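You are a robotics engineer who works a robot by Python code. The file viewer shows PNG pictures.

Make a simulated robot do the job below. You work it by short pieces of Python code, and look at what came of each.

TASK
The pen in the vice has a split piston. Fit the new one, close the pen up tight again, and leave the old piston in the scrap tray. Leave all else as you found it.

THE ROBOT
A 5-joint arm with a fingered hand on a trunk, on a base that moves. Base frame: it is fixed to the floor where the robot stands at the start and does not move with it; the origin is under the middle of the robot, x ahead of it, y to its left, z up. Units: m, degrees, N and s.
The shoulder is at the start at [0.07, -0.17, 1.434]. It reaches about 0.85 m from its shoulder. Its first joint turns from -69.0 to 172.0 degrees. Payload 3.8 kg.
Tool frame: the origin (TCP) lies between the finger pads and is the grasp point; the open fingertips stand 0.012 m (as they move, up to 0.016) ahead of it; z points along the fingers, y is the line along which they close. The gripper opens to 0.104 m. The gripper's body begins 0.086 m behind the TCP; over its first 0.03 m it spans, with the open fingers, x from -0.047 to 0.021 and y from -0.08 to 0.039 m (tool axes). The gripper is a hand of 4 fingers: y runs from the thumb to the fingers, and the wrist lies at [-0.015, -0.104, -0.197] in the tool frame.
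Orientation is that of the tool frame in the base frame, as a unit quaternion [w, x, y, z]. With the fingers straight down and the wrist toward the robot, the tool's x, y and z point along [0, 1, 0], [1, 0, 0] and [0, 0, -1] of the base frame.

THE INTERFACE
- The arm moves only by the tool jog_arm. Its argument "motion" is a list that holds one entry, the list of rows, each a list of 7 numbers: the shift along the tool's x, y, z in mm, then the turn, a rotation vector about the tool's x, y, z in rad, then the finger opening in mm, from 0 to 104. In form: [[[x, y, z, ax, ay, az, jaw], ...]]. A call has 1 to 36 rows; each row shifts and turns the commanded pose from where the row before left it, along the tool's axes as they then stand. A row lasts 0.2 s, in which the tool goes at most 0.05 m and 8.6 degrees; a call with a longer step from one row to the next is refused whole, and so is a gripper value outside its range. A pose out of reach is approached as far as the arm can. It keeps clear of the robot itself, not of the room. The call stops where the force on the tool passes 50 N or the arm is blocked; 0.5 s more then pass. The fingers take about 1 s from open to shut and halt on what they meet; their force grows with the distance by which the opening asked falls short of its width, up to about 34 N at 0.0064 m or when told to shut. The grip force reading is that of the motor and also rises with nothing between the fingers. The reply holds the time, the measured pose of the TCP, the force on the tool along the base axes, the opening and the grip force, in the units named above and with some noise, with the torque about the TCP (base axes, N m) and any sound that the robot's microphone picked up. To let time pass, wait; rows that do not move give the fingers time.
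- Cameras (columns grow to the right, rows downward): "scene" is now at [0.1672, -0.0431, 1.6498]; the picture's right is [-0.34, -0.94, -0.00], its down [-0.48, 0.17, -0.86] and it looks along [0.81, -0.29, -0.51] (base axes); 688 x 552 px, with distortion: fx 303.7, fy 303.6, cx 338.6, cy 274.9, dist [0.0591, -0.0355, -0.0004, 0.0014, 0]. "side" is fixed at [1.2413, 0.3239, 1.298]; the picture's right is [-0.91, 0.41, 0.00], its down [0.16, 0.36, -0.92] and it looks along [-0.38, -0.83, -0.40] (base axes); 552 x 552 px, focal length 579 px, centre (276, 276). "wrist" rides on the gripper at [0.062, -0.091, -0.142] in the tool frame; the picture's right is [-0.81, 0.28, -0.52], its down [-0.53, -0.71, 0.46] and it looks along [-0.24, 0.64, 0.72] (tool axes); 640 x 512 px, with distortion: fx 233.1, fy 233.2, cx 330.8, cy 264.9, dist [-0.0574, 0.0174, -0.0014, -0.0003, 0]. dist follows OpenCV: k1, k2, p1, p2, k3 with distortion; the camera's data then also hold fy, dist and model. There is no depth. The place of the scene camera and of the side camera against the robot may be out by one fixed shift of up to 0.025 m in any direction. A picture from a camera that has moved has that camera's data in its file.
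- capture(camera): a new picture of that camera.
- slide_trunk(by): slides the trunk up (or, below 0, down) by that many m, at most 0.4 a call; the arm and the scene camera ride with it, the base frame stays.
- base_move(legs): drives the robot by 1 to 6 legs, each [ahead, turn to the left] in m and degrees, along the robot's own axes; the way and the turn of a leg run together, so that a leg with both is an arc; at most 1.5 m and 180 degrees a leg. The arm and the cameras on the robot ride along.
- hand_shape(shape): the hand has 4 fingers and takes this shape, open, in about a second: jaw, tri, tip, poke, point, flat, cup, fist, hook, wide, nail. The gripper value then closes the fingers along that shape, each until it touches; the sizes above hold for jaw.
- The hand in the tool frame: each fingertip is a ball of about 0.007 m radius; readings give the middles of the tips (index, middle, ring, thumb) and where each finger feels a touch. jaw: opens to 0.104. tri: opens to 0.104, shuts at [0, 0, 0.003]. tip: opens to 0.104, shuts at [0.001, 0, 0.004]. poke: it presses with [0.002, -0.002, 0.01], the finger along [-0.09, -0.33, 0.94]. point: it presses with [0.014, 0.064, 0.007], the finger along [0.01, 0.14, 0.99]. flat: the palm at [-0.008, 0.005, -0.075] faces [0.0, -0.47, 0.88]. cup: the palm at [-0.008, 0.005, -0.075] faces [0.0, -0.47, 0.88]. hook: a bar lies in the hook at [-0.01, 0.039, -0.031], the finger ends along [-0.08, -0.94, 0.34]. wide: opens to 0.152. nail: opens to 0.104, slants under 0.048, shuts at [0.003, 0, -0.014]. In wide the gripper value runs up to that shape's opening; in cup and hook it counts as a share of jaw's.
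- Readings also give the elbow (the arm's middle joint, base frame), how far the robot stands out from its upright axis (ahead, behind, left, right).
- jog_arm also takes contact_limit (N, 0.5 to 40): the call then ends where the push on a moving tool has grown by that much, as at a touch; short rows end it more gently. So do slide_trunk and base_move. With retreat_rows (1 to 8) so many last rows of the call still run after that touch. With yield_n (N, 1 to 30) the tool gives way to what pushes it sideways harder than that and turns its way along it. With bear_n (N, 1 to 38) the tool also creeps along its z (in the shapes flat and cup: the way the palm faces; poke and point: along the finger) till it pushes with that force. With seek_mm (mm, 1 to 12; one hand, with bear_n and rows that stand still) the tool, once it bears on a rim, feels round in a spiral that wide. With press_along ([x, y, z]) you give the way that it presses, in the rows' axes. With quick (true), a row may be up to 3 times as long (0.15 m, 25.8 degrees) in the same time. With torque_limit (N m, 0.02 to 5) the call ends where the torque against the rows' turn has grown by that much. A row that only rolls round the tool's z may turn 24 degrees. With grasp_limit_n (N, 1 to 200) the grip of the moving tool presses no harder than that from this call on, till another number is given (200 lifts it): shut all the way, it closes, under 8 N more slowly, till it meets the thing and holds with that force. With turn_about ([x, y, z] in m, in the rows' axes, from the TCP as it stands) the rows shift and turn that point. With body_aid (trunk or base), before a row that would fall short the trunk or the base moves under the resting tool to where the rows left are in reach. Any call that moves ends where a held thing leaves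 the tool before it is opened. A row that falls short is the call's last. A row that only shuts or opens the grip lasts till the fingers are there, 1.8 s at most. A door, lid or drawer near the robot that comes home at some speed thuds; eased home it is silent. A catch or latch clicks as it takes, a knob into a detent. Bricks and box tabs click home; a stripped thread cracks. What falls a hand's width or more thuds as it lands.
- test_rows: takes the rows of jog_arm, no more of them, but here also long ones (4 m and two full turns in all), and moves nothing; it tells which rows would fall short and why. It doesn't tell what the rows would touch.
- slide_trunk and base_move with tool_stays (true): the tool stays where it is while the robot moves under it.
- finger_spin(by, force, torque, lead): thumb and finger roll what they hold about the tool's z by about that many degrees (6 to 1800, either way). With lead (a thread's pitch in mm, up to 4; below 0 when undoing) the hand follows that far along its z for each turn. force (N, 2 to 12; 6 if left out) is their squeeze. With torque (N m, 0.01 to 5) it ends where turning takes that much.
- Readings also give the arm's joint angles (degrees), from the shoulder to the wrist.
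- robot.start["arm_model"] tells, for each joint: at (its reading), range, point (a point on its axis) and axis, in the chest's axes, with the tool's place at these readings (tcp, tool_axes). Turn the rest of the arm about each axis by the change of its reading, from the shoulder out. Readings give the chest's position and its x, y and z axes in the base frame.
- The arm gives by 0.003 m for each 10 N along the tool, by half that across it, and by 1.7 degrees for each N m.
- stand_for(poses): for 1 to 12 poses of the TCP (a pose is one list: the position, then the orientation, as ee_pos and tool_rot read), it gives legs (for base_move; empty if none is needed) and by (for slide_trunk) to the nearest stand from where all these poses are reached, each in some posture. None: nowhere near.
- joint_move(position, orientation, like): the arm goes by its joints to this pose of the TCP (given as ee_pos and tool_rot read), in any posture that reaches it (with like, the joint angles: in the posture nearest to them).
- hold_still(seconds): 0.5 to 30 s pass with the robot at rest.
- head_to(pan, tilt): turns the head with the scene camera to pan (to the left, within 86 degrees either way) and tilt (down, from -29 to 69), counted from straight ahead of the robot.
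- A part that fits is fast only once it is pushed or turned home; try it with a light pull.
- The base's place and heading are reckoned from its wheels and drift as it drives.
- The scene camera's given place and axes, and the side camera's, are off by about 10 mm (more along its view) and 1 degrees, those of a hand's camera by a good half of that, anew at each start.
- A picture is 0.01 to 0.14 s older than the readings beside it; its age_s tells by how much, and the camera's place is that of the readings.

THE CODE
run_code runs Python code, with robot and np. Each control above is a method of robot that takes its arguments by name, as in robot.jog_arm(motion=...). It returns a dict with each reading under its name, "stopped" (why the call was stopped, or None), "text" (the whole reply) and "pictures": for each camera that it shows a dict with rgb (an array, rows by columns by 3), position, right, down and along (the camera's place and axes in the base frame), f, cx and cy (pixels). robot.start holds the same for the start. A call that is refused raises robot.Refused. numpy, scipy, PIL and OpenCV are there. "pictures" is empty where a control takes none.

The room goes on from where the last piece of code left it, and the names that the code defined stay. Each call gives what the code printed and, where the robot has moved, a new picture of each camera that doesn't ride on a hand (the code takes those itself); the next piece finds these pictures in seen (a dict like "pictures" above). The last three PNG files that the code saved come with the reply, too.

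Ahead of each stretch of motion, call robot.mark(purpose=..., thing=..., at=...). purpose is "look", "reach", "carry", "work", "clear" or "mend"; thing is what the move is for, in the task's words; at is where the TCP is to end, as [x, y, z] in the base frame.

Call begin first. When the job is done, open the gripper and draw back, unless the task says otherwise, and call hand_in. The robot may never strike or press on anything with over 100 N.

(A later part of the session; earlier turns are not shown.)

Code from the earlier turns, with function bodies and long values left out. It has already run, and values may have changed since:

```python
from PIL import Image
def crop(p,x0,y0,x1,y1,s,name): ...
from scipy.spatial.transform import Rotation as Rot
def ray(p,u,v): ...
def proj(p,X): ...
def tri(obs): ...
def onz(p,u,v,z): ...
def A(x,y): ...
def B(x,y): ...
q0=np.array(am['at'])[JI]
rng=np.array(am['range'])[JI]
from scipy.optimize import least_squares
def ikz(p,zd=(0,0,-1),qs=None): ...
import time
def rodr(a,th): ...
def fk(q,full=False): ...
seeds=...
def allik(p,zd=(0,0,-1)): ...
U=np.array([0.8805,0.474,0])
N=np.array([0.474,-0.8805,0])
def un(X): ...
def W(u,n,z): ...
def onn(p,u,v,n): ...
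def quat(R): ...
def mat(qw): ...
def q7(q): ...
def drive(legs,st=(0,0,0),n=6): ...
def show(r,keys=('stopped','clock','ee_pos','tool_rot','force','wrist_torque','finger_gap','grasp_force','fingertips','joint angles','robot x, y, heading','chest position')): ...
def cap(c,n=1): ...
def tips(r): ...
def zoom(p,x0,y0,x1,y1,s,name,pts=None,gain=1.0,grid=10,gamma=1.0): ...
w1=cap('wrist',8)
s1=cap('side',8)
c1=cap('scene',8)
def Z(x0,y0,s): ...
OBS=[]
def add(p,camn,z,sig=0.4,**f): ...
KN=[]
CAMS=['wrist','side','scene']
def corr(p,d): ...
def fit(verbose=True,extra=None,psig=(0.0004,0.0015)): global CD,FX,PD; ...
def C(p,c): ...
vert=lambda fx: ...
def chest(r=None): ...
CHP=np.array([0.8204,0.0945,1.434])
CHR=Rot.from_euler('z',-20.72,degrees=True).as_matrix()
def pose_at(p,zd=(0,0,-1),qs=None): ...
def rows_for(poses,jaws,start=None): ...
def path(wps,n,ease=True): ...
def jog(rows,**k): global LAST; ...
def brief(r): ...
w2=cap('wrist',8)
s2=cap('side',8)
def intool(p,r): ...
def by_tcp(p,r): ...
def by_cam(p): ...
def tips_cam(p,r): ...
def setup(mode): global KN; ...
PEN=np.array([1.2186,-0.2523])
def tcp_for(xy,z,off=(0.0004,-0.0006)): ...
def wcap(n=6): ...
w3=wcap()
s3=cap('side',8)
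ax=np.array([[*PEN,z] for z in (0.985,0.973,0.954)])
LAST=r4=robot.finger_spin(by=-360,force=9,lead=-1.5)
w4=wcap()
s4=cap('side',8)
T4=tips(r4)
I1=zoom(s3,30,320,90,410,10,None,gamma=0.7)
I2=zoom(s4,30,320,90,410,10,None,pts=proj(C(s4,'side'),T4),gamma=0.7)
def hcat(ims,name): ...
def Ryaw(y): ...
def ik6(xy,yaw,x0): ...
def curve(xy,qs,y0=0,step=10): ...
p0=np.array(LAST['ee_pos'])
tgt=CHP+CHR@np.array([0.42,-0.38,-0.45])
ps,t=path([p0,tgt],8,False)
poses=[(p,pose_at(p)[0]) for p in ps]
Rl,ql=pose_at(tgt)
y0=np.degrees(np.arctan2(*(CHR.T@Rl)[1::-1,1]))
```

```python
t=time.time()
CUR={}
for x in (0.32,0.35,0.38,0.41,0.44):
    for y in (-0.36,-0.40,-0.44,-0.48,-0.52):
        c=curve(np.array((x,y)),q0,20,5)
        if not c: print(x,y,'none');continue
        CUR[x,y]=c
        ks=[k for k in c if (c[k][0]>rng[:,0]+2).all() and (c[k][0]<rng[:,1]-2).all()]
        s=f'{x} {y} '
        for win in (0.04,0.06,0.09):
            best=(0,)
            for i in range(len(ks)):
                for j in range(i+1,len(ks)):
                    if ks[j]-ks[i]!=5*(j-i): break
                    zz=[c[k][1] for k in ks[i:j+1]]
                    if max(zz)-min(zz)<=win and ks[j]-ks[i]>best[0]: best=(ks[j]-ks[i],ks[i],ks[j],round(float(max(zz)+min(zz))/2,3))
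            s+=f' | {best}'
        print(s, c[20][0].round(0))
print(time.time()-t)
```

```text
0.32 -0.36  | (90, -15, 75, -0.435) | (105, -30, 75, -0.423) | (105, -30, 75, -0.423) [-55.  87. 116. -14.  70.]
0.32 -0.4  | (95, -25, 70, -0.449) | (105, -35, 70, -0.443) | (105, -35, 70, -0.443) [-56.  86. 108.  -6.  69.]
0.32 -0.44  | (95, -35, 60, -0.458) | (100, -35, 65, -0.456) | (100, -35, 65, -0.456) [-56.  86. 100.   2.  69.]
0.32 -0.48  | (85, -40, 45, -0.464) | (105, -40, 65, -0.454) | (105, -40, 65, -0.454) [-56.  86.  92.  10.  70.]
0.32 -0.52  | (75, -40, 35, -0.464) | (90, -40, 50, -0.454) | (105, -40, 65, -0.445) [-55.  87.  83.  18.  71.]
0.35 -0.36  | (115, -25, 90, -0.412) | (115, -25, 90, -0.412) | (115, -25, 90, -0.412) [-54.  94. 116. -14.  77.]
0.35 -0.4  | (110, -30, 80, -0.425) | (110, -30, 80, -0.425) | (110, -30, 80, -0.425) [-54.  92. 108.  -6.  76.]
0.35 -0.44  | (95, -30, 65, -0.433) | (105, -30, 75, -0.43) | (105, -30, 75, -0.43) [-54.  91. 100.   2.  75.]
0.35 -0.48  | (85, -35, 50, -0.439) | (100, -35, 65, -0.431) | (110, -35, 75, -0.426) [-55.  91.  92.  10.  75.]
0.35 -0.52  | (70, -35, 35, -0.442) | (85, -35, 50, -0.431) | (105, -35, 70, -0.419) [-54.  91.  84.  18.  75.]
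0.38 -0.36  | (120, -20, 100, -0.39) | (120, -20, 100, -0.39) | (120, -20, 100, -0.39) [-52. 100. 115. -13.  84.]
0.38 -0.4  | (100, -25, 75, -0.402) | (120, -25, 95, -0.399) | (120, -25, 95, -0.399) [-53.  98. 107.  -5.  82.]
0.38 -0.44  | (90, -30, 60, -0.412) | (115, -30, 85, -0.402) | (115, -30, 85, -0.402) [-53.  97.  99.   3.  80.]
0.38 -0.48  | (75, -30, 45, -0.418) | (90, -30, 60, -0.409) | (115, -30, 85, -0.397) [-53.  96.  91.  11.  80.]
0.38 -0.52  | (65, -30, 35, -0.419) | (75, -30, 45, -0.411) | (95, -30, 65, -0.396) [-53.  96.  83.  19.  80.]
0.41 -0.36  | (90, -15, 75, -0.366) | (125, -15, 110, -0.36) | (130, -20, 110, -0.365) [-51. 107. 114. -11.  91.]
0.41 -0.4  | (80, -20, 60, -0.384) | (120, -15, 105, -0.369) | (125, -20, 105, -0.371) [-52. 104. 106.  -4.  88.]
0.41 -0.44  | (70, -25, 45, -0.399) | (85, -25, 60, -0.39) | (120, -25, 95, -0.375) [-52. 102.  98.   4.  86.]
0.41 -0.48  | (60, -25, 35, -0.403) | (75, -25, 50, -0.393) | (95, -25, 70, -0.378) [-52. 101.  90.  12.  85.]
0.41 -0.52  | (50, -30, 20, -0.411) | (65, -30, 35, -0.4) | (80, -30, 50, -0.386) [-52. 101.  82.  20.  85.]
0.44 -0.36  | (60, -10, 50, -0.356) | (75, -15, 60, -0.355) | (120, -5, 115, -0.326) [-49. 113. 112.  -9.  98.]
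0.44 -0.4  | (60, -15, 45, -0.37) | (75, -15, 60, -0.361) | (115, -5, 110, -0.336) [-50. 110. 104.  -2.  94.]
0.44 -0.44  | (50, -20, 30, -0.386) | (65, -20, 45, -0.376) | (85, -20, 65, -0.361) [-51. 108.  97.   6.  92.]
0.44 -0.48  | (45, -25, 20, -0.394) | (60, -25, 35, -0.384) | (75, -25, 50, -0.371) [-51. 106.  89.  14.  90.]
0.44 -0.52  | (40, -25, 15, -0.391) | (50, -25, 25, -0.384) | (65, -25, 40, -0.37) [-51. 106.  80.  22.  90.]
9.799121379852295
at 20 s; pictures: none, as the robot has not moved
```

```python
def un(X): X=np.array(X); return np.array([X@U,X@N,X[2]])
s_c=C(s1,'side')
print('box',un(FX['boxB']),un(FX['boxT']),'pen',un(FX['captop']),'blk',un(FX['ptop']))
nl=un(FX['boxB'])[1]+0.147
for uv in [(119,165),(126,155),(122,208),(83,243),(83,275),(95,295),(124,309),(222,138)]:
    print(uv,un(onn(s_c,*uv,nl)))
for n,o in dict(t1=B(133,228),t2=B(368,90),t3=B(530,330)).items():
    X=onz(s_c,o[1],o[2],0.865);print(n,X,un(X))
H=6.0
CHR2=Rot.from_euler('z',H,degrees=True).as_matrix();CHP2=np.array([0.8200,0.0938,1.434])
rel=lambda X:CHR2.T@(np.array(X)-CHP2)
for nm,X in (('pen',[*PEN,1]),('blk',FX['ptop']),('tray',W(0.81,1.03,1)),('capspot',W(1.03,0.89,1))):
    xy=rel(X)[:2];c=curve(xy,q0,10,10);print(nm,xy,' '.join(f'{k}:{v[1]:.3f}' for k,v in c.items()),c[10][0].round(0) if c else '')
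qa=ikz(CHR.T@(np.array([*PEN,1.05])-CHP),qs=seeds[0])[0]
qb,e,zb=ik6(rel([*PEN,1])[:2],30,q0);print(qa,qb,zb)
for s in np.linspace(0,1,11):
    P,R,js=fk(qa+(qb-qa)*s,True);f=lambda X:un(CHR2@X+CHP2)
    print(round(s,2),'tcp',f(P),'wr',f(js[3]),'el',f(js[2]))
```

```text
box [0.7856 0.7641 0.842 ] [0.7851 0.7636 0.9171] pen [0.9534 0.7997 0.985 ] blk [1.086  0.8119 0.9038]
(119, 165) [0.7682 0.9111 1.1149]
(126, 155) [0.7557 0.9111 1.1255]
(122, 208) [0.7702 0.9111 1.0588]
(83, 243) [0.8345 0.9111 1.0291]
(83, 275) [0.8406 0.9111 0.9878]
(95, 295) [0.827  0.9111 0.9547]
(124, 309) [0.784  0.9111 0.9169]
(222, 138) [0.5737 0.9111 1.1213]
t1 [ 1.25  -0.539  0.865] [0.8451 1.0671 0.865 ]
t2 [ 1.1745 -0.6085  0.865 ] [0.7457 1.0925 0.865 ]
t3 [ 1.1524 -0.4319  0.865 ] [0.81   0.9265 0.865 ]
pen [ 0.3602 -0.3859] -30:-0.414 -20:-0.408 -10:-0.416 0:-0.425 10:-0.430 20:-0.431 30:-0.429 40:-0.425 50:-0.418 60:-0.411 70:-0.404 80:-0.399 90:-0.396 [-53.  93. 114. -18.  85.]
blk [ 0.4876 -0.3468] -10:-0.365 0:-0.338 10:-0.324 20:-0.312 30:-0.301 40:-0.286 50:-0.266 60:-0.240 70:-0.206 80:-0.148 [-49. 127. 112. -14. 119.]
tray [ 0.3149 -0.6533] -40:-0.454 -30:-0.453 -20:-0.448 -10:-0.438 0:-0.424 10:-0.404 20:-0.381 30:-0.353 40:-0.322 50:-0.285 60:-0.238 [-54.  89.  57.  39.  81.]
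capspot [ 0.4653 -0.4403] -20:-0.398 -10:-0.380 0:-0.370 10:-0.363 20:-0.353 30:-0.342 40:-0.326 50:-0.308 60:-0.287 70:-0.265 80:-0.243 90:-0.226 100:-0.221 110:-0.233 [-51. 112.  98.  -2. 104.]
[  7.6099   4.4106 118.9367 -89.804    7.3016] [-54.6375  97.0365 107.1984   0.4603  72.6342] -0.4290451442921456
0.0 tcp [1.155  0.6637 1.05  ] wr [1.0561 0.6266 1.2472] el [0.8257 0.5416 1.1025]
0.1 tcp [1.1188 0.7187 1.0226] wr [1.0234 0.654  1.2142] el [0.7713 0.5778 1.105 ]
0.2 tcp [1.0826 0.7672 1.0066] wr [0.9878 0.6804 1.1897] el [0.7197 0.6129 1.1201]
0.3 tcp [1.0501 0.8075 1.0004] wr [0.9518 0.7058 1.1737] el [0.6743 0.6468 1.1465]
0.4 tcp [1.0236 0.8383 1.0011] wr [0.9179 0.7301 1.1659] el [0.6379 0.6793 1.1824]
0.5 tcp [1.004  0.8583 1.0053] wr [0.8884 0.7529 1.1652] el [0.6131 0.7102 1.2253]
0.6 tcp [0.9907 0.8672 1.01  ] wr [0.8652 0.774  1.17  ] el [0.6013 0.7391 1.272 ]
0.7 tcp [0.9817 0.8649 1.0129] wr [0.8495 0.7928 1.1783] el [0.6034 0.7653 1.3195]
0.8 tcp [0.9743 0.852  1.0128] wr [0.8422 0.8088 1.188 ] el [0.6191 0.7882 1.3642]
0.9 tcp [0.9657 0.8297 1.0097] wr [0.8431 0.821  1.1966] el [0.6474 0.8068 1.4033]
1.0 tcp [0.9534 0.7998 1.005 ] wr [0.8518 0.8287 1.2022] el [0.6864 0.8203 1.4342]
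at 20 s; pictures: none, as the robot has not moved
```

```python
qa=ikz(CHR.T@(np.array([*PEN,1.02])-CHP),qs=seeds[0])[0]
qb,e,zb=ik6(rel([*PEN,1])[:2],0,q0);print(qa,qb,zb)
for s in np.linspace(0,1,11):
    P,R,js=fk(qa+(qb-qa)*s,True);f=lambda X:un(CHR2@X+CHP2+[0,0,0.04])
    print(round(s,2),'tcp',f(P),'wr',f(js[3]),'el',f(js[2]))
for k,v in curve(rel([*PEN,1])[:2],q0,10,10).items(): print(k,v[0].round(0),round(v[1],3))
```

```text
[  5.1839   4.2585 115.2054 -83.6254   7.0835] [-53.0007  92.8265 118.1443 -28.1358  92.8334] -0.42461785282691245
0.0 tcp [1.155  0.6637 1.06  ] wr [1.0559 0.6273 1.2572] el [0.813  0.5354 1.1396]
0.1 tcp [1.1118 0.7126 1.0382] wr [1.0195 0.6526 1.233 ] el [0.7618 0.5704 1.1431]
0.2 tcp [1.0707 0.7558 1.0273] wr [0.9829 0.6759 1.2169] el [0.7133 0.6046 1.1579]
0.3 tcp [1.0348 0.7922 1.0254] wr [0.9481 0.6972 1.2083] el [0.6704 0.6377 1.183 ]
0.4 tcp [1.006  0.8208 1.0299] wr [0.9168 0.7163 1.2063] el [0.6357 0.6698 1.2166]
0.5 tcp [0.985  0.8408 1.0378] wr [0.8905 0.7332 1.2096] el [0.6112 0.7004 1.2567]
0.6 tcp [0.9715 0.8514 1.0462] wr [0.8701 0.7476 1.2164] el [0.5984 0.7292 1.3007]
0.7 tcp [0.9641 0.8523 1.0528] wr [0.8562 0.7592 1.2252] el [0.5979 0.7558 1.3458]
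0.8 tcp [0.9604 0.8437 1.0558] wr [0.8487 0.7678 1.2342] el [0.6098 0.7794 1.3892]
0.9 tcp [0.9577 0.8259 1.0546] wr [0.8473 0.7729 1.2417] el [0.6333 0.7993 1.4283]
1.0 tcp [0.9534 0.7998 1.0494] wr [0.851  0.774  1.2466] el [0.6672 0.8148 1.4607]
-30 [-66. 116. 126. -55. 142.] -0.414
-20 [-57. 103. 125. -47. 119.] -0.408
-10 [-54.  96. 122. -38. 104.] -0.416
0 [-53.  93. 118. -28.  93.] -0.425
10 [-53.  93. 114. -18.  85.] -0.43
20 [-54.  94. 111.  -9.  78.] -0.431
30 [-55.  97. 107.   0.  73.] -0.429
40 [-56. 100. 104.   9.  67.] -0.425
50 [-57. 104. 101.  18.  62.] -0.418
60 [-58. 108.  98.  25.  57.] -0.411
70 [-60. 112.  95.  33.  51.] -0.404
80 [-62. 116.  92.  39.  45.] -0.399
90 [-64. 120.  90.  45.  39.] -0.396
at 20 s; pictures: none, as the robot has not moved
```

```python
robot.mark(purpose='mend',thing="pen's end cap",at=[1.2186,-0.2523,1.05])
p0=np.array(LAST['ee_pos'])
ps=[p0,p0+[0,0,0.008],p0+[0,0,0.022],p0+[0,0,0.036],p0+[0,0,0.043]]
rows=rows_for([(p,mat(LAST['tool_rot'])) for p in ps],[30,32,32,32,32])
r=jog(rows);print(r['ee_pos'],r['stopped'],r['finger_gap'])
assert r['finger_gap']>0.028 and r['ee_pos'][2]>1.015
LAST=robot.slide_trunk(by=0.04);print(LAST['ee_pos'],LAST['stopped'])
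LAST=robot.base_move(legs=[[0,26.7]]);print(LAST['text'])
assert not LAST['stopped']
cp,cR=chest()
xy=(cR.T@(np.array([*PEN,1.05])-cp))[:2]
qb,e,zb=ik6(xy,0,q0);P,R=fk(qb);print(xy,qb,e,zb)
assert e<1e-3
LAST=robot.joint_move(position=[float(v) for v in cR@P+cp],orientation=[float(v) for v in quat(cR@R)],like=[float(v) for v in q7(qb)])
print(cR@P+cp);print(LAST['text'])
```

```text
[1.2198, -0.2527, 1.0191] None 0.0297
[1.219, -0.2516, 1.0588] None
clock: 25.7
ee_pos: [1.3324, -0.0326, 1.0584]
tool_rot: [0.0, 0.703, 0.711, -0.001]
force: [-0.5, 1.2, 0.5]
wrist_torque: [-0.02, 0.0, 0.01]
finger_gap: 0.0297
grasp_force: 0.0
shape: tip
fingertips: [[0.0006, 0.0225, 0.0035], [-0.0083, -0.0037, -0.0474], [-0.0255, -0.0076, -0.0564], [-0.0005, -0.0242, 0.0028]]
joint angles: [5.4, 4.1, 0.0, 114.8, 0.0, -83.4, 6.7]
elbow: [0.9697, -0.0837, 1.1419]
trunk travel left (down, up): [-0.926, 0.014]
robot x, y, heading: [0.8172, 0.0954, 6.0]
stands out: [0.545, 0.272, 0.309, 0.309]
chest position: [0.8185, 0.0946, 1.4735]
chest axes: [[0.994, 0.1097, -0.0002], [-0.1097, 0.994, -0.0001], [0.0002, 0.0001, 1.0]]
head pan, tilt: [-17.9, 55.0]
[ 0.3597 -0.3887] [-53.0008  92.4334 117.5554 -27.5469  92.4403] 1.7813490383271932e-09 -0.4263769777443554
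[ 1.2186 -0.2523  1.0471]
clock: 29.7
ee_pos: [1.2185, -0.2512, 1.0468]
tool_rot: [-0.001, 0.667, 0.745, -0.001]
force: [1.1, 0.3, -0.1]
wrist_torque: [0.01, 0.01, 0.04]
finger_gap: 0.0297
grasp_force: 0.1
shape: tip
fingertips: [[0.0006, 0.0225, 0.0035], [-0.0083, -0.0037, -0.0474], [-0.0255, -0.0076, -0.0564], [-0.0005, -0.0242, 0.0028]]
joint angles: [-53.2, 92.7, 0.0, 117.8, 0.0, -27.7, 92.7]
elbow: [0.9774, -0.3983, 1.459]
trunk travel left (down, up): [-0.926, 0.014]
robot x, y, heading: [0.8172, 0.0954, 6.0]
stands out: [0.406, 0.272, 0.309, 0.575]
chest position: [0.8184, 0.0941, 1.4735]
chest axes: [[0.994, 0.1096, 0.0], [-0.1096, 0.994, 0.0002], [0.0001, -0.0002, 1.0]]
head pan, tilt: [-17.9, 55.0]
at 30 s; pictures: scene, side
```

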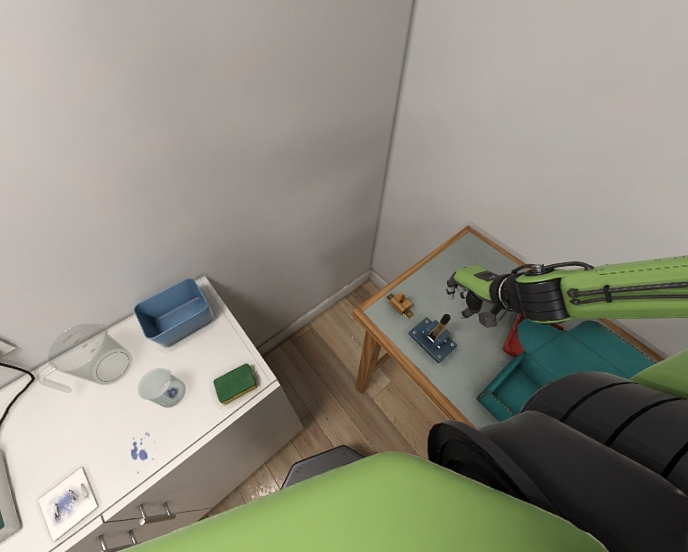

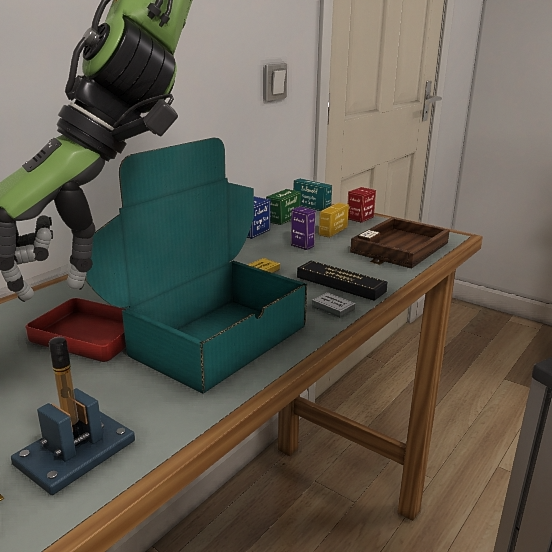

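```python
r5=LAST;w5=wcap(8);s5=cap('side',8);T5=tips(r5)
zoom(w5,220,210,400,420,6,'a.png',pts=proj(C(w5,'wrist'),np.r_[T5,[FX[k] for k in FX]]),gamma=0.8)
zoom(s5,0,250,110,380,9,'b.png',pts=proj(C(s5,'side'),np.r_[T5,ax]),gamma=0.7)
zoom(w3,220,210,340,410,6,'c.png',pts=proj(C(w3,'wrist'),np.r_[[FX[k] for k in FX]]),gamma=0.8)
```

```text
at 30 s; pictures: a.png, b.png, c.png
```

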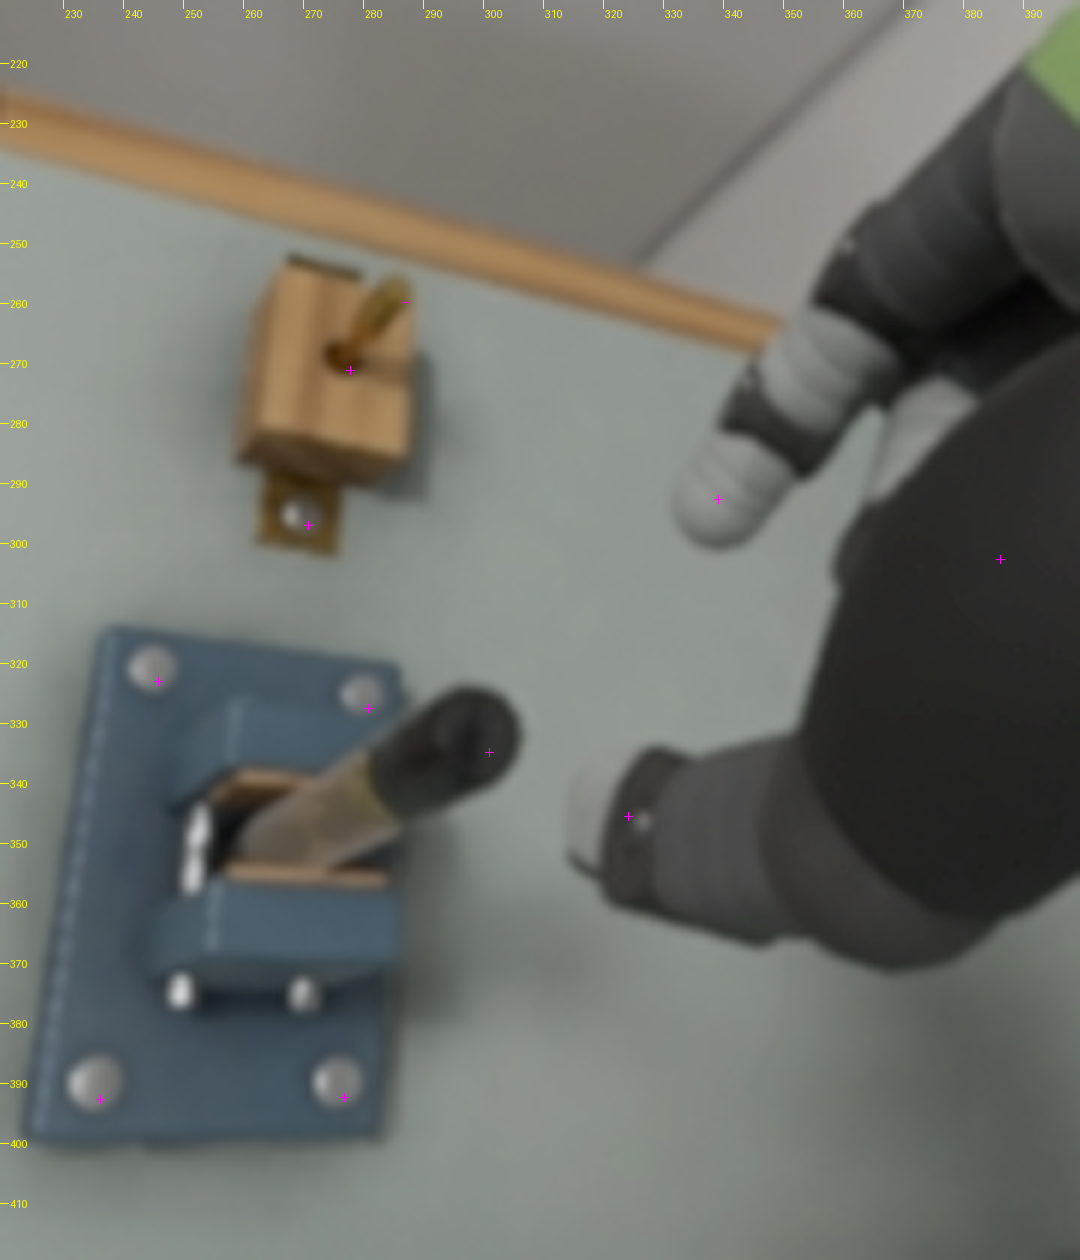

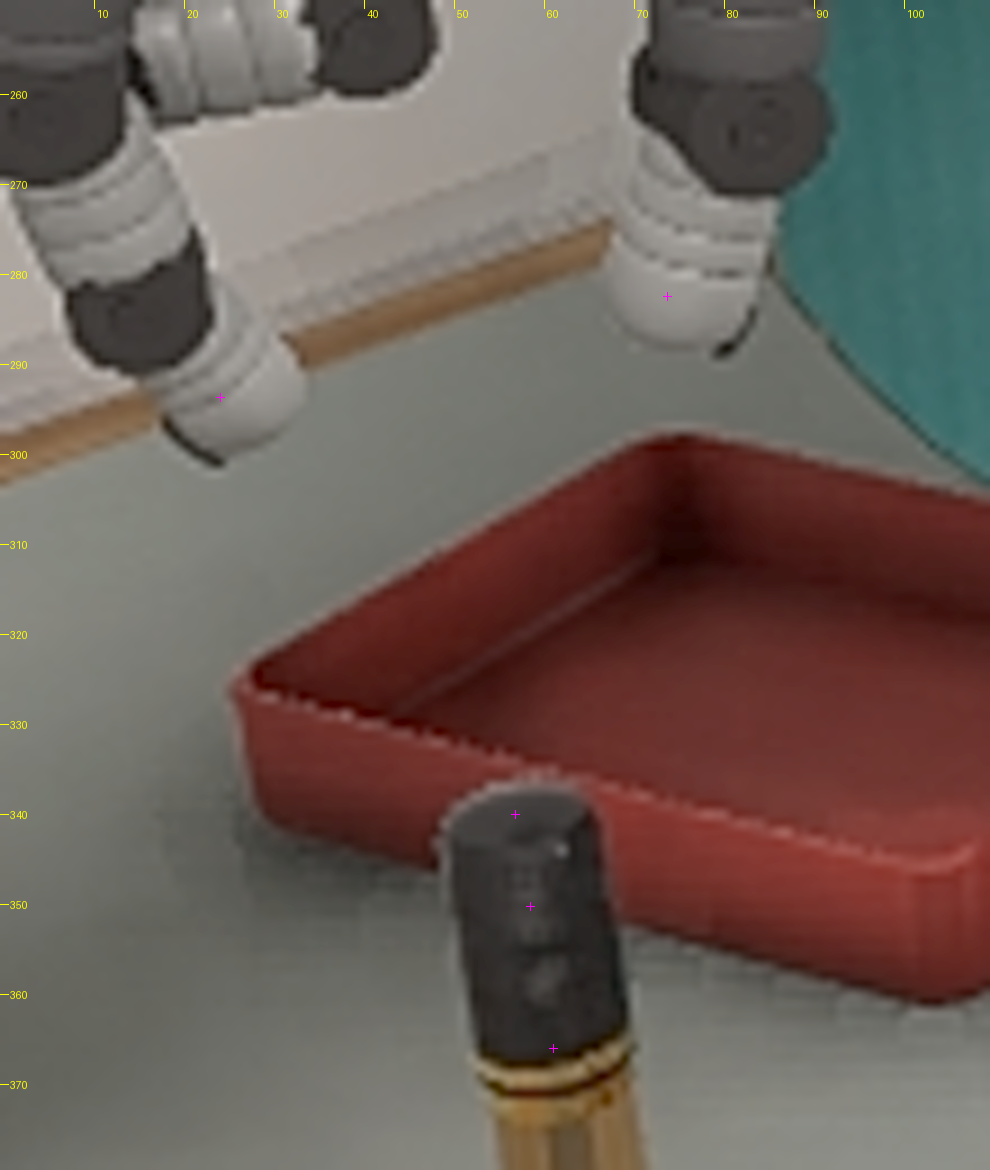

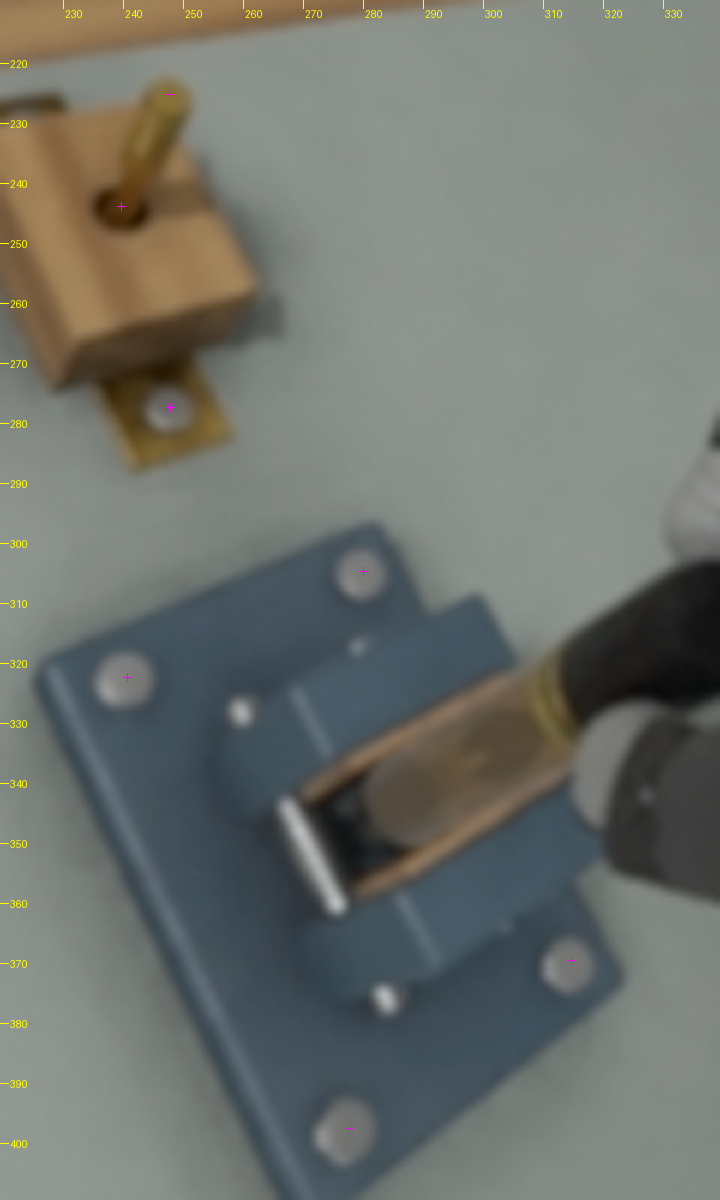

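```python
add(w3,'wrist',Z(220,210,6),sFL=(125,680),sBL=(361,574),sFR=(346,1131),sBR=(568,965),tab=(169,409),hole=(121,209))
add(w3,'wrist',Z(220,210,6),0.8,ptop=(168,98))
add(w5,'wrist',Z(220,210,6),sFL=(152,668),sBL=(361,694),sFR=(96,1082),sBR=(337,1082),tab=(300,515),hole=(344,357))
add(w5,'wrist',Z(220,210,6),0.8,captop=(478,731),ptop=(396,290))
KN.append((w5,'wrist',T5[0],*Z(220,210,6)(718,502),0.6))
KN.append((w5,'wrist',T5[3],*Z(220,210,6)(627,812),1.5))
KN.append((s5,'side',T5[0],*Z(0,250,9)(236,388),0.8))
KN.append((s5,'side',T5[3],*Z(0,250,9)(682,272),0.8))
OLD={id(p) for p in (w1,w2,w3,w4,s1,s2,s3,s4,c1)}
def TX(t,X):
    c=np.array([1.2186,-0.2523,0.9]);return Rot.from_euler('z',t[3]).apply(np.array(X)-c)+c+t[:3]
def Tp(t,p):
    q=dict(p);Rz=Rot.from_euler('z',t[3]).as_matrix();q['position']=TX(t,p['position'])
    for k in('right','down','along'): q[k]=Rz@p[k]
    return q
def fit(verbose=True,extra=None,psig=(0.0004,0.0015)):
    global CD,FX,PD,TD
    names=sorted({o[2] for o in OBS})
    pics=[]
    for o in OBS+KN:
        if o[1]=='wrist' and not any(o[0] is p for p in pics): pics.append(o[0])
    X0=[FX[n] if n in FX else tri([(C(o[0],o[1]),o[3],o[4]) for o in OBS if o[2]==n])[0] for n in names]
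    x0=np.r_[np.ravel([CD[c] for c in CAMS]),np.ravel(X0),np.zeros(6*len(pics)),np.zeros(4)]
    nn=18+3*len(names)
    def unpack(x):
        return {c:x[6*i:6*i+6] for i,c in enumerate(CAMS)},{n:x[18+3*i:21+3*i] for i,n in enumerate(names)},{id(p):x[nn+6*i:nn+6+6*i] for i,p in enumerate(pics)},x[-4:]
    def res(x):
        cd,fx,pd,td=unpack(x);out=[];cache={}
        def g(p,c,own):
            k=(id(p),own)
            if k not in cache:
                q=corr(p,cd[c]+(pd[id(p)] if c=='wrist' and not own else 0))
                cache[k]=Tp(td,q) if id(p) in OLD and c!='side' else q
            return cache[k]
        for p,c,n,u,v,sg in OBS: out+=list((proj(g(p,c,False),fx[n])[0]-[u,v])/sg)
        for p,c,X,u,v,sg in KN: out+=list((proj(g(p,c,True),TX(td,X) if id(p) in OLD else X)[0]-[u,v])/sg)
        out+=list(cd['wrist']/np.r_[[0.005]*3,[0.01]*3])+list(cd['side']/np.r_[[0.02]*3,[0.02]*3])+list(cd['scene']/np.r_[[0.015]*3,[0.017]*3])
        for d in pd.values(): out+=list(d/np.r_[[psig[0]]*3,[psig[1]]*3])
        out+=list(td/[0.006,0.006,0.001,0.012])
        zs=[fx[k][2] for k in ('sFL','sBL','sFR','sBR')]
        out+=list((np.array(zs)-np.mean(zs))/0.0002)
        out+=list((TX(td,[1.2169,-0.2520,0.97])[:2]-fx['captop'][:2])/0.0008)
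        if extra: out+=list(extra(fx))
        return np.array(out)
    s=least_squares(res,x0,x_scale=0.001,loss='soft_l1')
    CD,FX,PD,TD=unpack(s.x)
    cov=np.linalg.inv(s.jac.T@s.jac);sdv=np.sqrt(np.diag(cov))
    if verbose:
        for c in CAMS: print(c,CD[c][:3]*1000,np.degrees(CD[c][3:]))
        print('drift',TD[:3]*1000,np.degrees(TD[3]))
        for i,n in enumerate(names): print(n,FX[n],'+-',(sdv[18+3*i:21+3*i]*1000).round(1))
        rr=s.fun[:2*(len(OBS)+len(KN))].reshape(-1,2)
        print('rms',np.sqrt((rr**2).mean()))
        for o,e in zip(OBS+KN,rr):
            if np.abs(e).max()>2: print('  big',o[1],o[2],e*o[5])
vert=lambda fx: list((fx['boxB'][:2]-fx['boxT'][:2])/0.001)+list((fx['hole'][:2]-fx['ptop'][:2])/0.0007)+list((np.mean([fx[k][:2] for k in ('sFL','sBL','sFR','sBR')],0)-fx['captop'][:2])/0.0004)
fit(extra=vert)
print(np.mean([FX[k] for k in ('sFL','sBL','sFR','sBR')],0))
```

```text
wrist [-1.8678 -3.8655  1.3787] [ 0.361   0.1474 -0.2158]
side [ 0.5906  4.023  22.7044] [-0.3853  0.3347 -0.6255]
scene [ 7.5892  1.3985 -2.5553] [-0.7765  0.4585 -0.2714]
drift [ 2.0608  2.6652 -0.2149] 0.2227603230407009
boxB [ 1.0556 -0.2985  0.8415] +- [1.5 2.  3. ]
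boxT [ 1.055  -0.2983  0.9168] +- [1.4 2.  2.4]
captop [ 1.2201 -0.2492  0.985 ] +- [0.7 0.9 1.2]
hole [ 1.3418 -0.1967  0.8656] +- [2.4 1.2 4. ]
ptop [ 1.3419 -0.1966  0.9044] +- [2.5 1.2 3.5]
sBL [ 1.2708 -0.2514  0.8561] +- [0.9 1.  1.9]
sBR [ 1.1937 -0.2925  0.8561] +- [0.9 1.1 1.9]
sFL [ 1.2465 -0.2059  0.8561] +- [0.9 0.9 1.9]
sFR [ 1.1692 -0.2469  0.8561] +- [0.8 1.  1.9]
tab [ 1.3079 -0.2135  0.8446] +- [2.2 1.3 4.6]
rms 0.43184158091307673
[ 1.2201 -0.2492  0.8561]
at 30 s; pictures: none, as the robot has not moved
```

```python
PEN=np.array([1.2199,-0.2492])
robot.mark(purpose='reach',thing="pen's end cap",at=[1.221,-0.2496,0.9765])
LAST=robot.slide_trunk(by=-0.062);brief(LAST)
def yaw_of(r=None):
    R=mat((r or LAST)['tool_rot']);return np.degrees(np.arctan2(R[1,1],R[0,1]))
Rg=Ryaw(yaw_of());p0=np.array(LAST['ee_pos'])
pg=np.array([*PEN,0.9765])-Rg@np.array([0.0005,-0.001,0])
rows=rows_for([(p0+(pg-p0)*s,Rg) for s in (0.6,1,1)],[26,26,26])
r6=jog(rows);print(pg);print(r6['text'])
w6=wcap();s6=cap('side',8);T6=tips(r6)
ax=np.array([[*PEN,z] for z in (0.985,0.973,0.954)])
zoom(w6,240,240,380,400,8,'a.png',pts=proj(C(w6,'wrist'),np.r_[T6,ax,[FX[k] for k in FX]]),gamma=0.7)
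zoom(s6,10,300,110,410,10,'b.png',pts=proj(C(s6,'side'),np.r_[T6,ax]),gamma=0.7)
```

```text
clock: 31.0
ee_pos: [1.2183, -0.251, 0.9843]
tool_rot: [-0.001, 0.667, 0.745, -0.001]
force: [-1.2, -0.2, 0.4]
wrist_torque: [0.0, 0.02, -0.02]
finger_gap: 0.0297
grasp_force: 0.0
fingertips: [[0.0006, 0.0225, 0.0035], [-0.0083, -0.0037, -0.0474], [-0.0255, -0.0076, -0.0564], [0.0003, -0.0241, 0.0034]]
joint angles: [-53.2, 92.9, 0.0, 117.7, 0.0, -27.7, 92.9]
chest position: [0.8187, 0.0946, 1.4107]
z axis [-0.0028 -0.0002 -1.    ] yaw 6.32
[ 1.2209 -0.2496  0.9765]
clock: 31.7
ee_pos: [1.2185, -0.2514, 0.984]
tool_rot: [-0.001, 0.667, 0.745, -0.001]
force: [1.1, -0.1, 0.3]
wrist_torque: [0.01, 0.0, -0.01]
finger_gap: 0.0252
grasp_force: 0.0
shape: tip
fingertips: [[0.0008, 0.0157, 0.0039], [-0.0082, -0.004, -0.0489], [-0.0249, -0.0073, -0.0568], [0.0004, -0.0139, 0.001]]
touch: [[0.0017, 0.0095, 0.0037], -, -, [0.002, -0.0079, 0.0029]]
joint angles: [-53.2, 92.9, 0.0, 117.6, 0.0, -27.7, 92.9]
elbow: [0.9753, -0.3988, 1.4001]
out of reach, approached as far as the arm can: row 1 (row 1: the arm can't take that pose from this posture; short by 0.005 m and 0.0 degrees)
joints allow a turn about the tool's z of: [0.0, 0.0]
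trunk travel left (down, up): [-0.864, 0.076]
robot x, y, heading: [0.8172, 0.0954, 6.0]
stands out: [0.404, 0.272, 0.309, 0.575]
chest position: [0.8191, 0.0944, 1.4107]
chest axes: [[0.994, 0.1097, -0.0003], [-0.1097, 0.994, 0.0003], [0.0003, -0.0003, 1.0]]
head pan, tilt: [-17.9, 55.0]
at 32 s; pictures: scene, side, a.png, b.png
```

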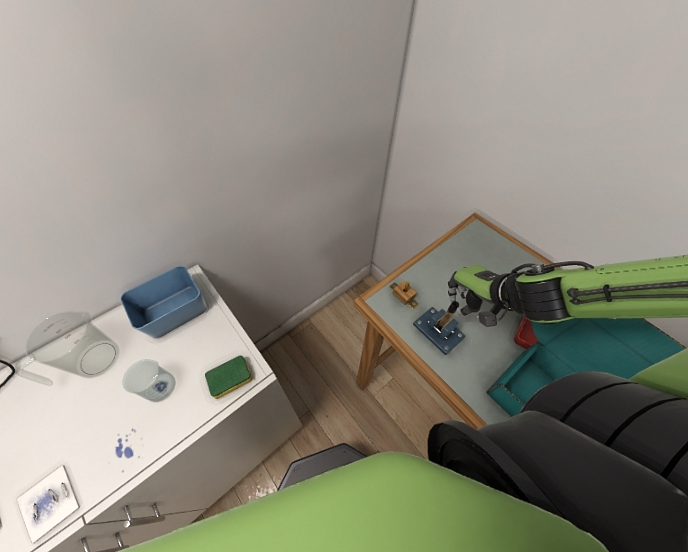

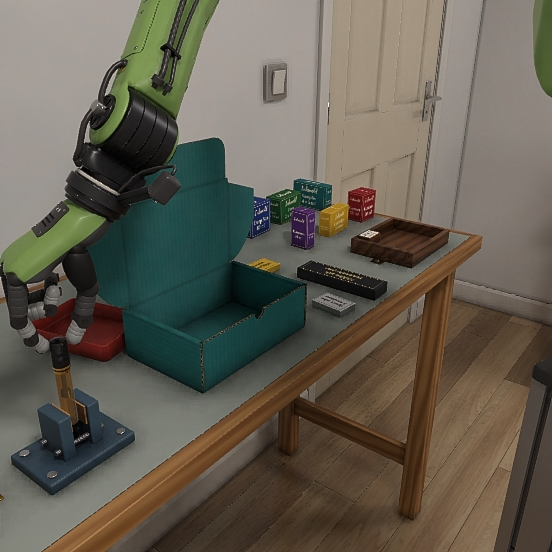

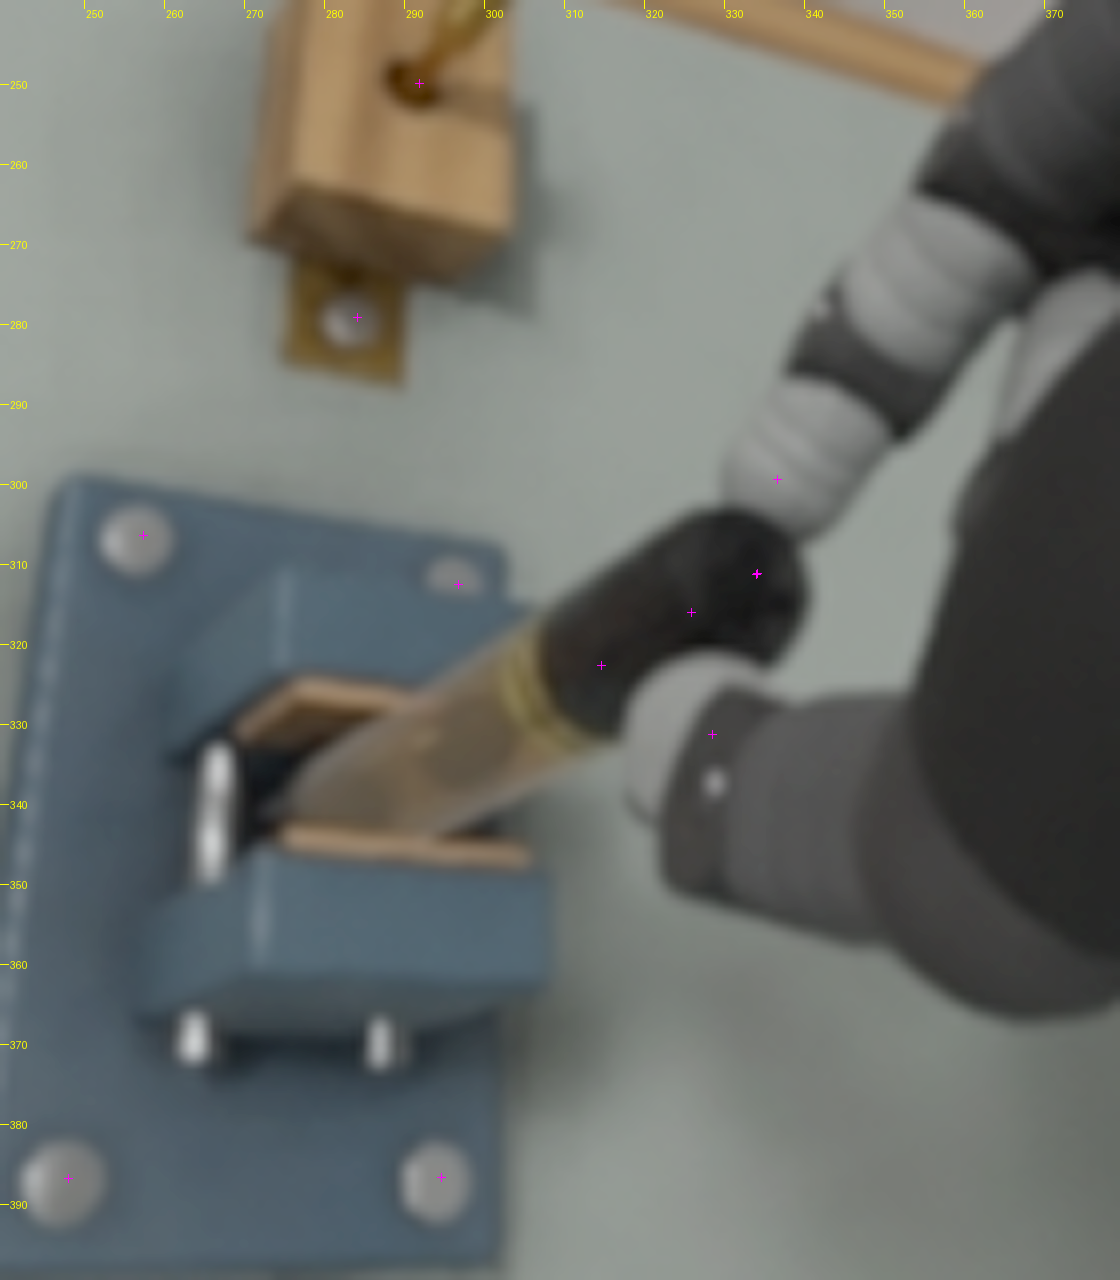

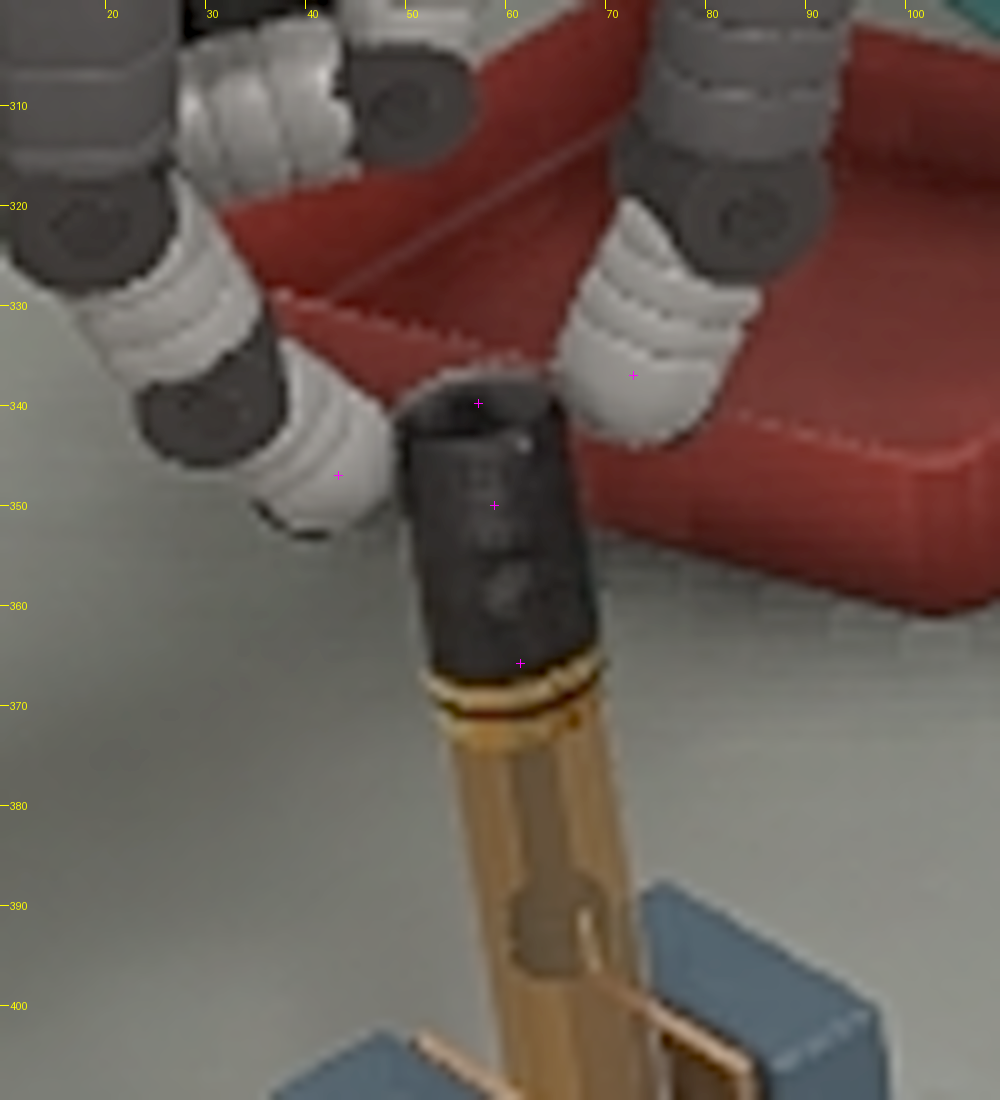

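```python
def tr(rows,label=''):
    try: t=robot.test_rows(motion=[[[float(v) for v in x] for x in rows]]);print(label,'->',t['text'][:900])
    except Exception as e: print(label,'EXC',e)
    return t
a=np.radians(5)
t=tr([[0,0,0,0,0,-a,26]]*18,'ccw 5 deg rows');print(t.keys())
tr([[0,0,0,0,0,a,26]]*18,'cw 5 deg rows')
tr([[0,0,-5,0,0,0,26]]*20,'up 5 mm rows')
tr([[0,0,1,0,0,0,26]]*20,'down 1 mm rows')
tr([[0,0,0,0,0,0,26]],'zero')
```

```text
ccw 5 deg rows -> would fall short: row 2, 5, 11, 13, 15, 17 (row 2: the arm can't take that pose from this posture; short by 0.002 m and 5.0 degrees; no clear posture reaches the last pose from here; with body_aid the robot looks for a place from which the rows are in reach)
fingertips at the last pose, as now bent (base frame): [[1.216, -0.238, 0.982], [1.227, -0.256, 1.034], [1.244, -0.257, 1.042], [1.219, -0.267, 0.984]]
dict_keys(['stopped', 'text', 'would fall short', 'fingertips at the last pose, as now bent (base frame)', 'pictures'])
cw 5 deg rows -> would fall short: row 12, 13, 14, 15, 16, 17, 18 (row 12: joint 1 at its end (1 is at the shoulder); short by 0.002 m and 6.0 degrees; no clear posture reaches the last pose from here; with body_aid the robot looks for a place from which the rows are in reach)
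fingertips at the last pose, as now bent (base frame): [[1.221, -0.267, 0.982], [1.21, -0.249, 1.034], [1.193, -0.248, 1.042], [1.218, -0.238, 0.984]]
up 5 mm rows -> would fall short: row 1, 2, 3, 4, 5, 6, 7, 8, 9, 10, 11, 12, 13, 14, 15, 16, 17, 18, 19, 20 (row 1: the arm can't take that pose from this posture; short by 0.004 m and 0.0 degrees; no clear posture reaches the last pose from here; with body_aid the robot looks for a place from which the rows are in reach)
fingertips at the last pose, as now bent (base frame): [[1.233, -0.25, 1.082], [1.215, -0.261, 1.134], [1.214, -0.278, 1.142], [1.204, -0.253, 1.084]]
down 1 mm rows -> would fall short: row 8, 20 (row 8: the arm can't take that pose from this posture; short by 0.003 m and 0.0 degrees; no clear posture reaches the last pose from here; it does with the base -0.2 m ahead and 0.0 to the left and the trunk moved by -0.15; with body_aid the robot looks for a place from which the rows are in reach)
fingertips at the last pose, as now bent (base frame): [[1.233, -0.25, 0.962], [1.215, -0.261, 1.014], [1.214, -0.278, 1.022], [1.204, -0.253, 0.964]]
zero -> every row is in reach
fingertips at the last pose, as now bent (base frame): [[1.233, -0.25, 0.982], [1.215, -0.261, 1.034], [1.214, -0.278, 1.042], [1.204, -0.253, 0.984]]
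at 32 s; pictures: scene, side
```

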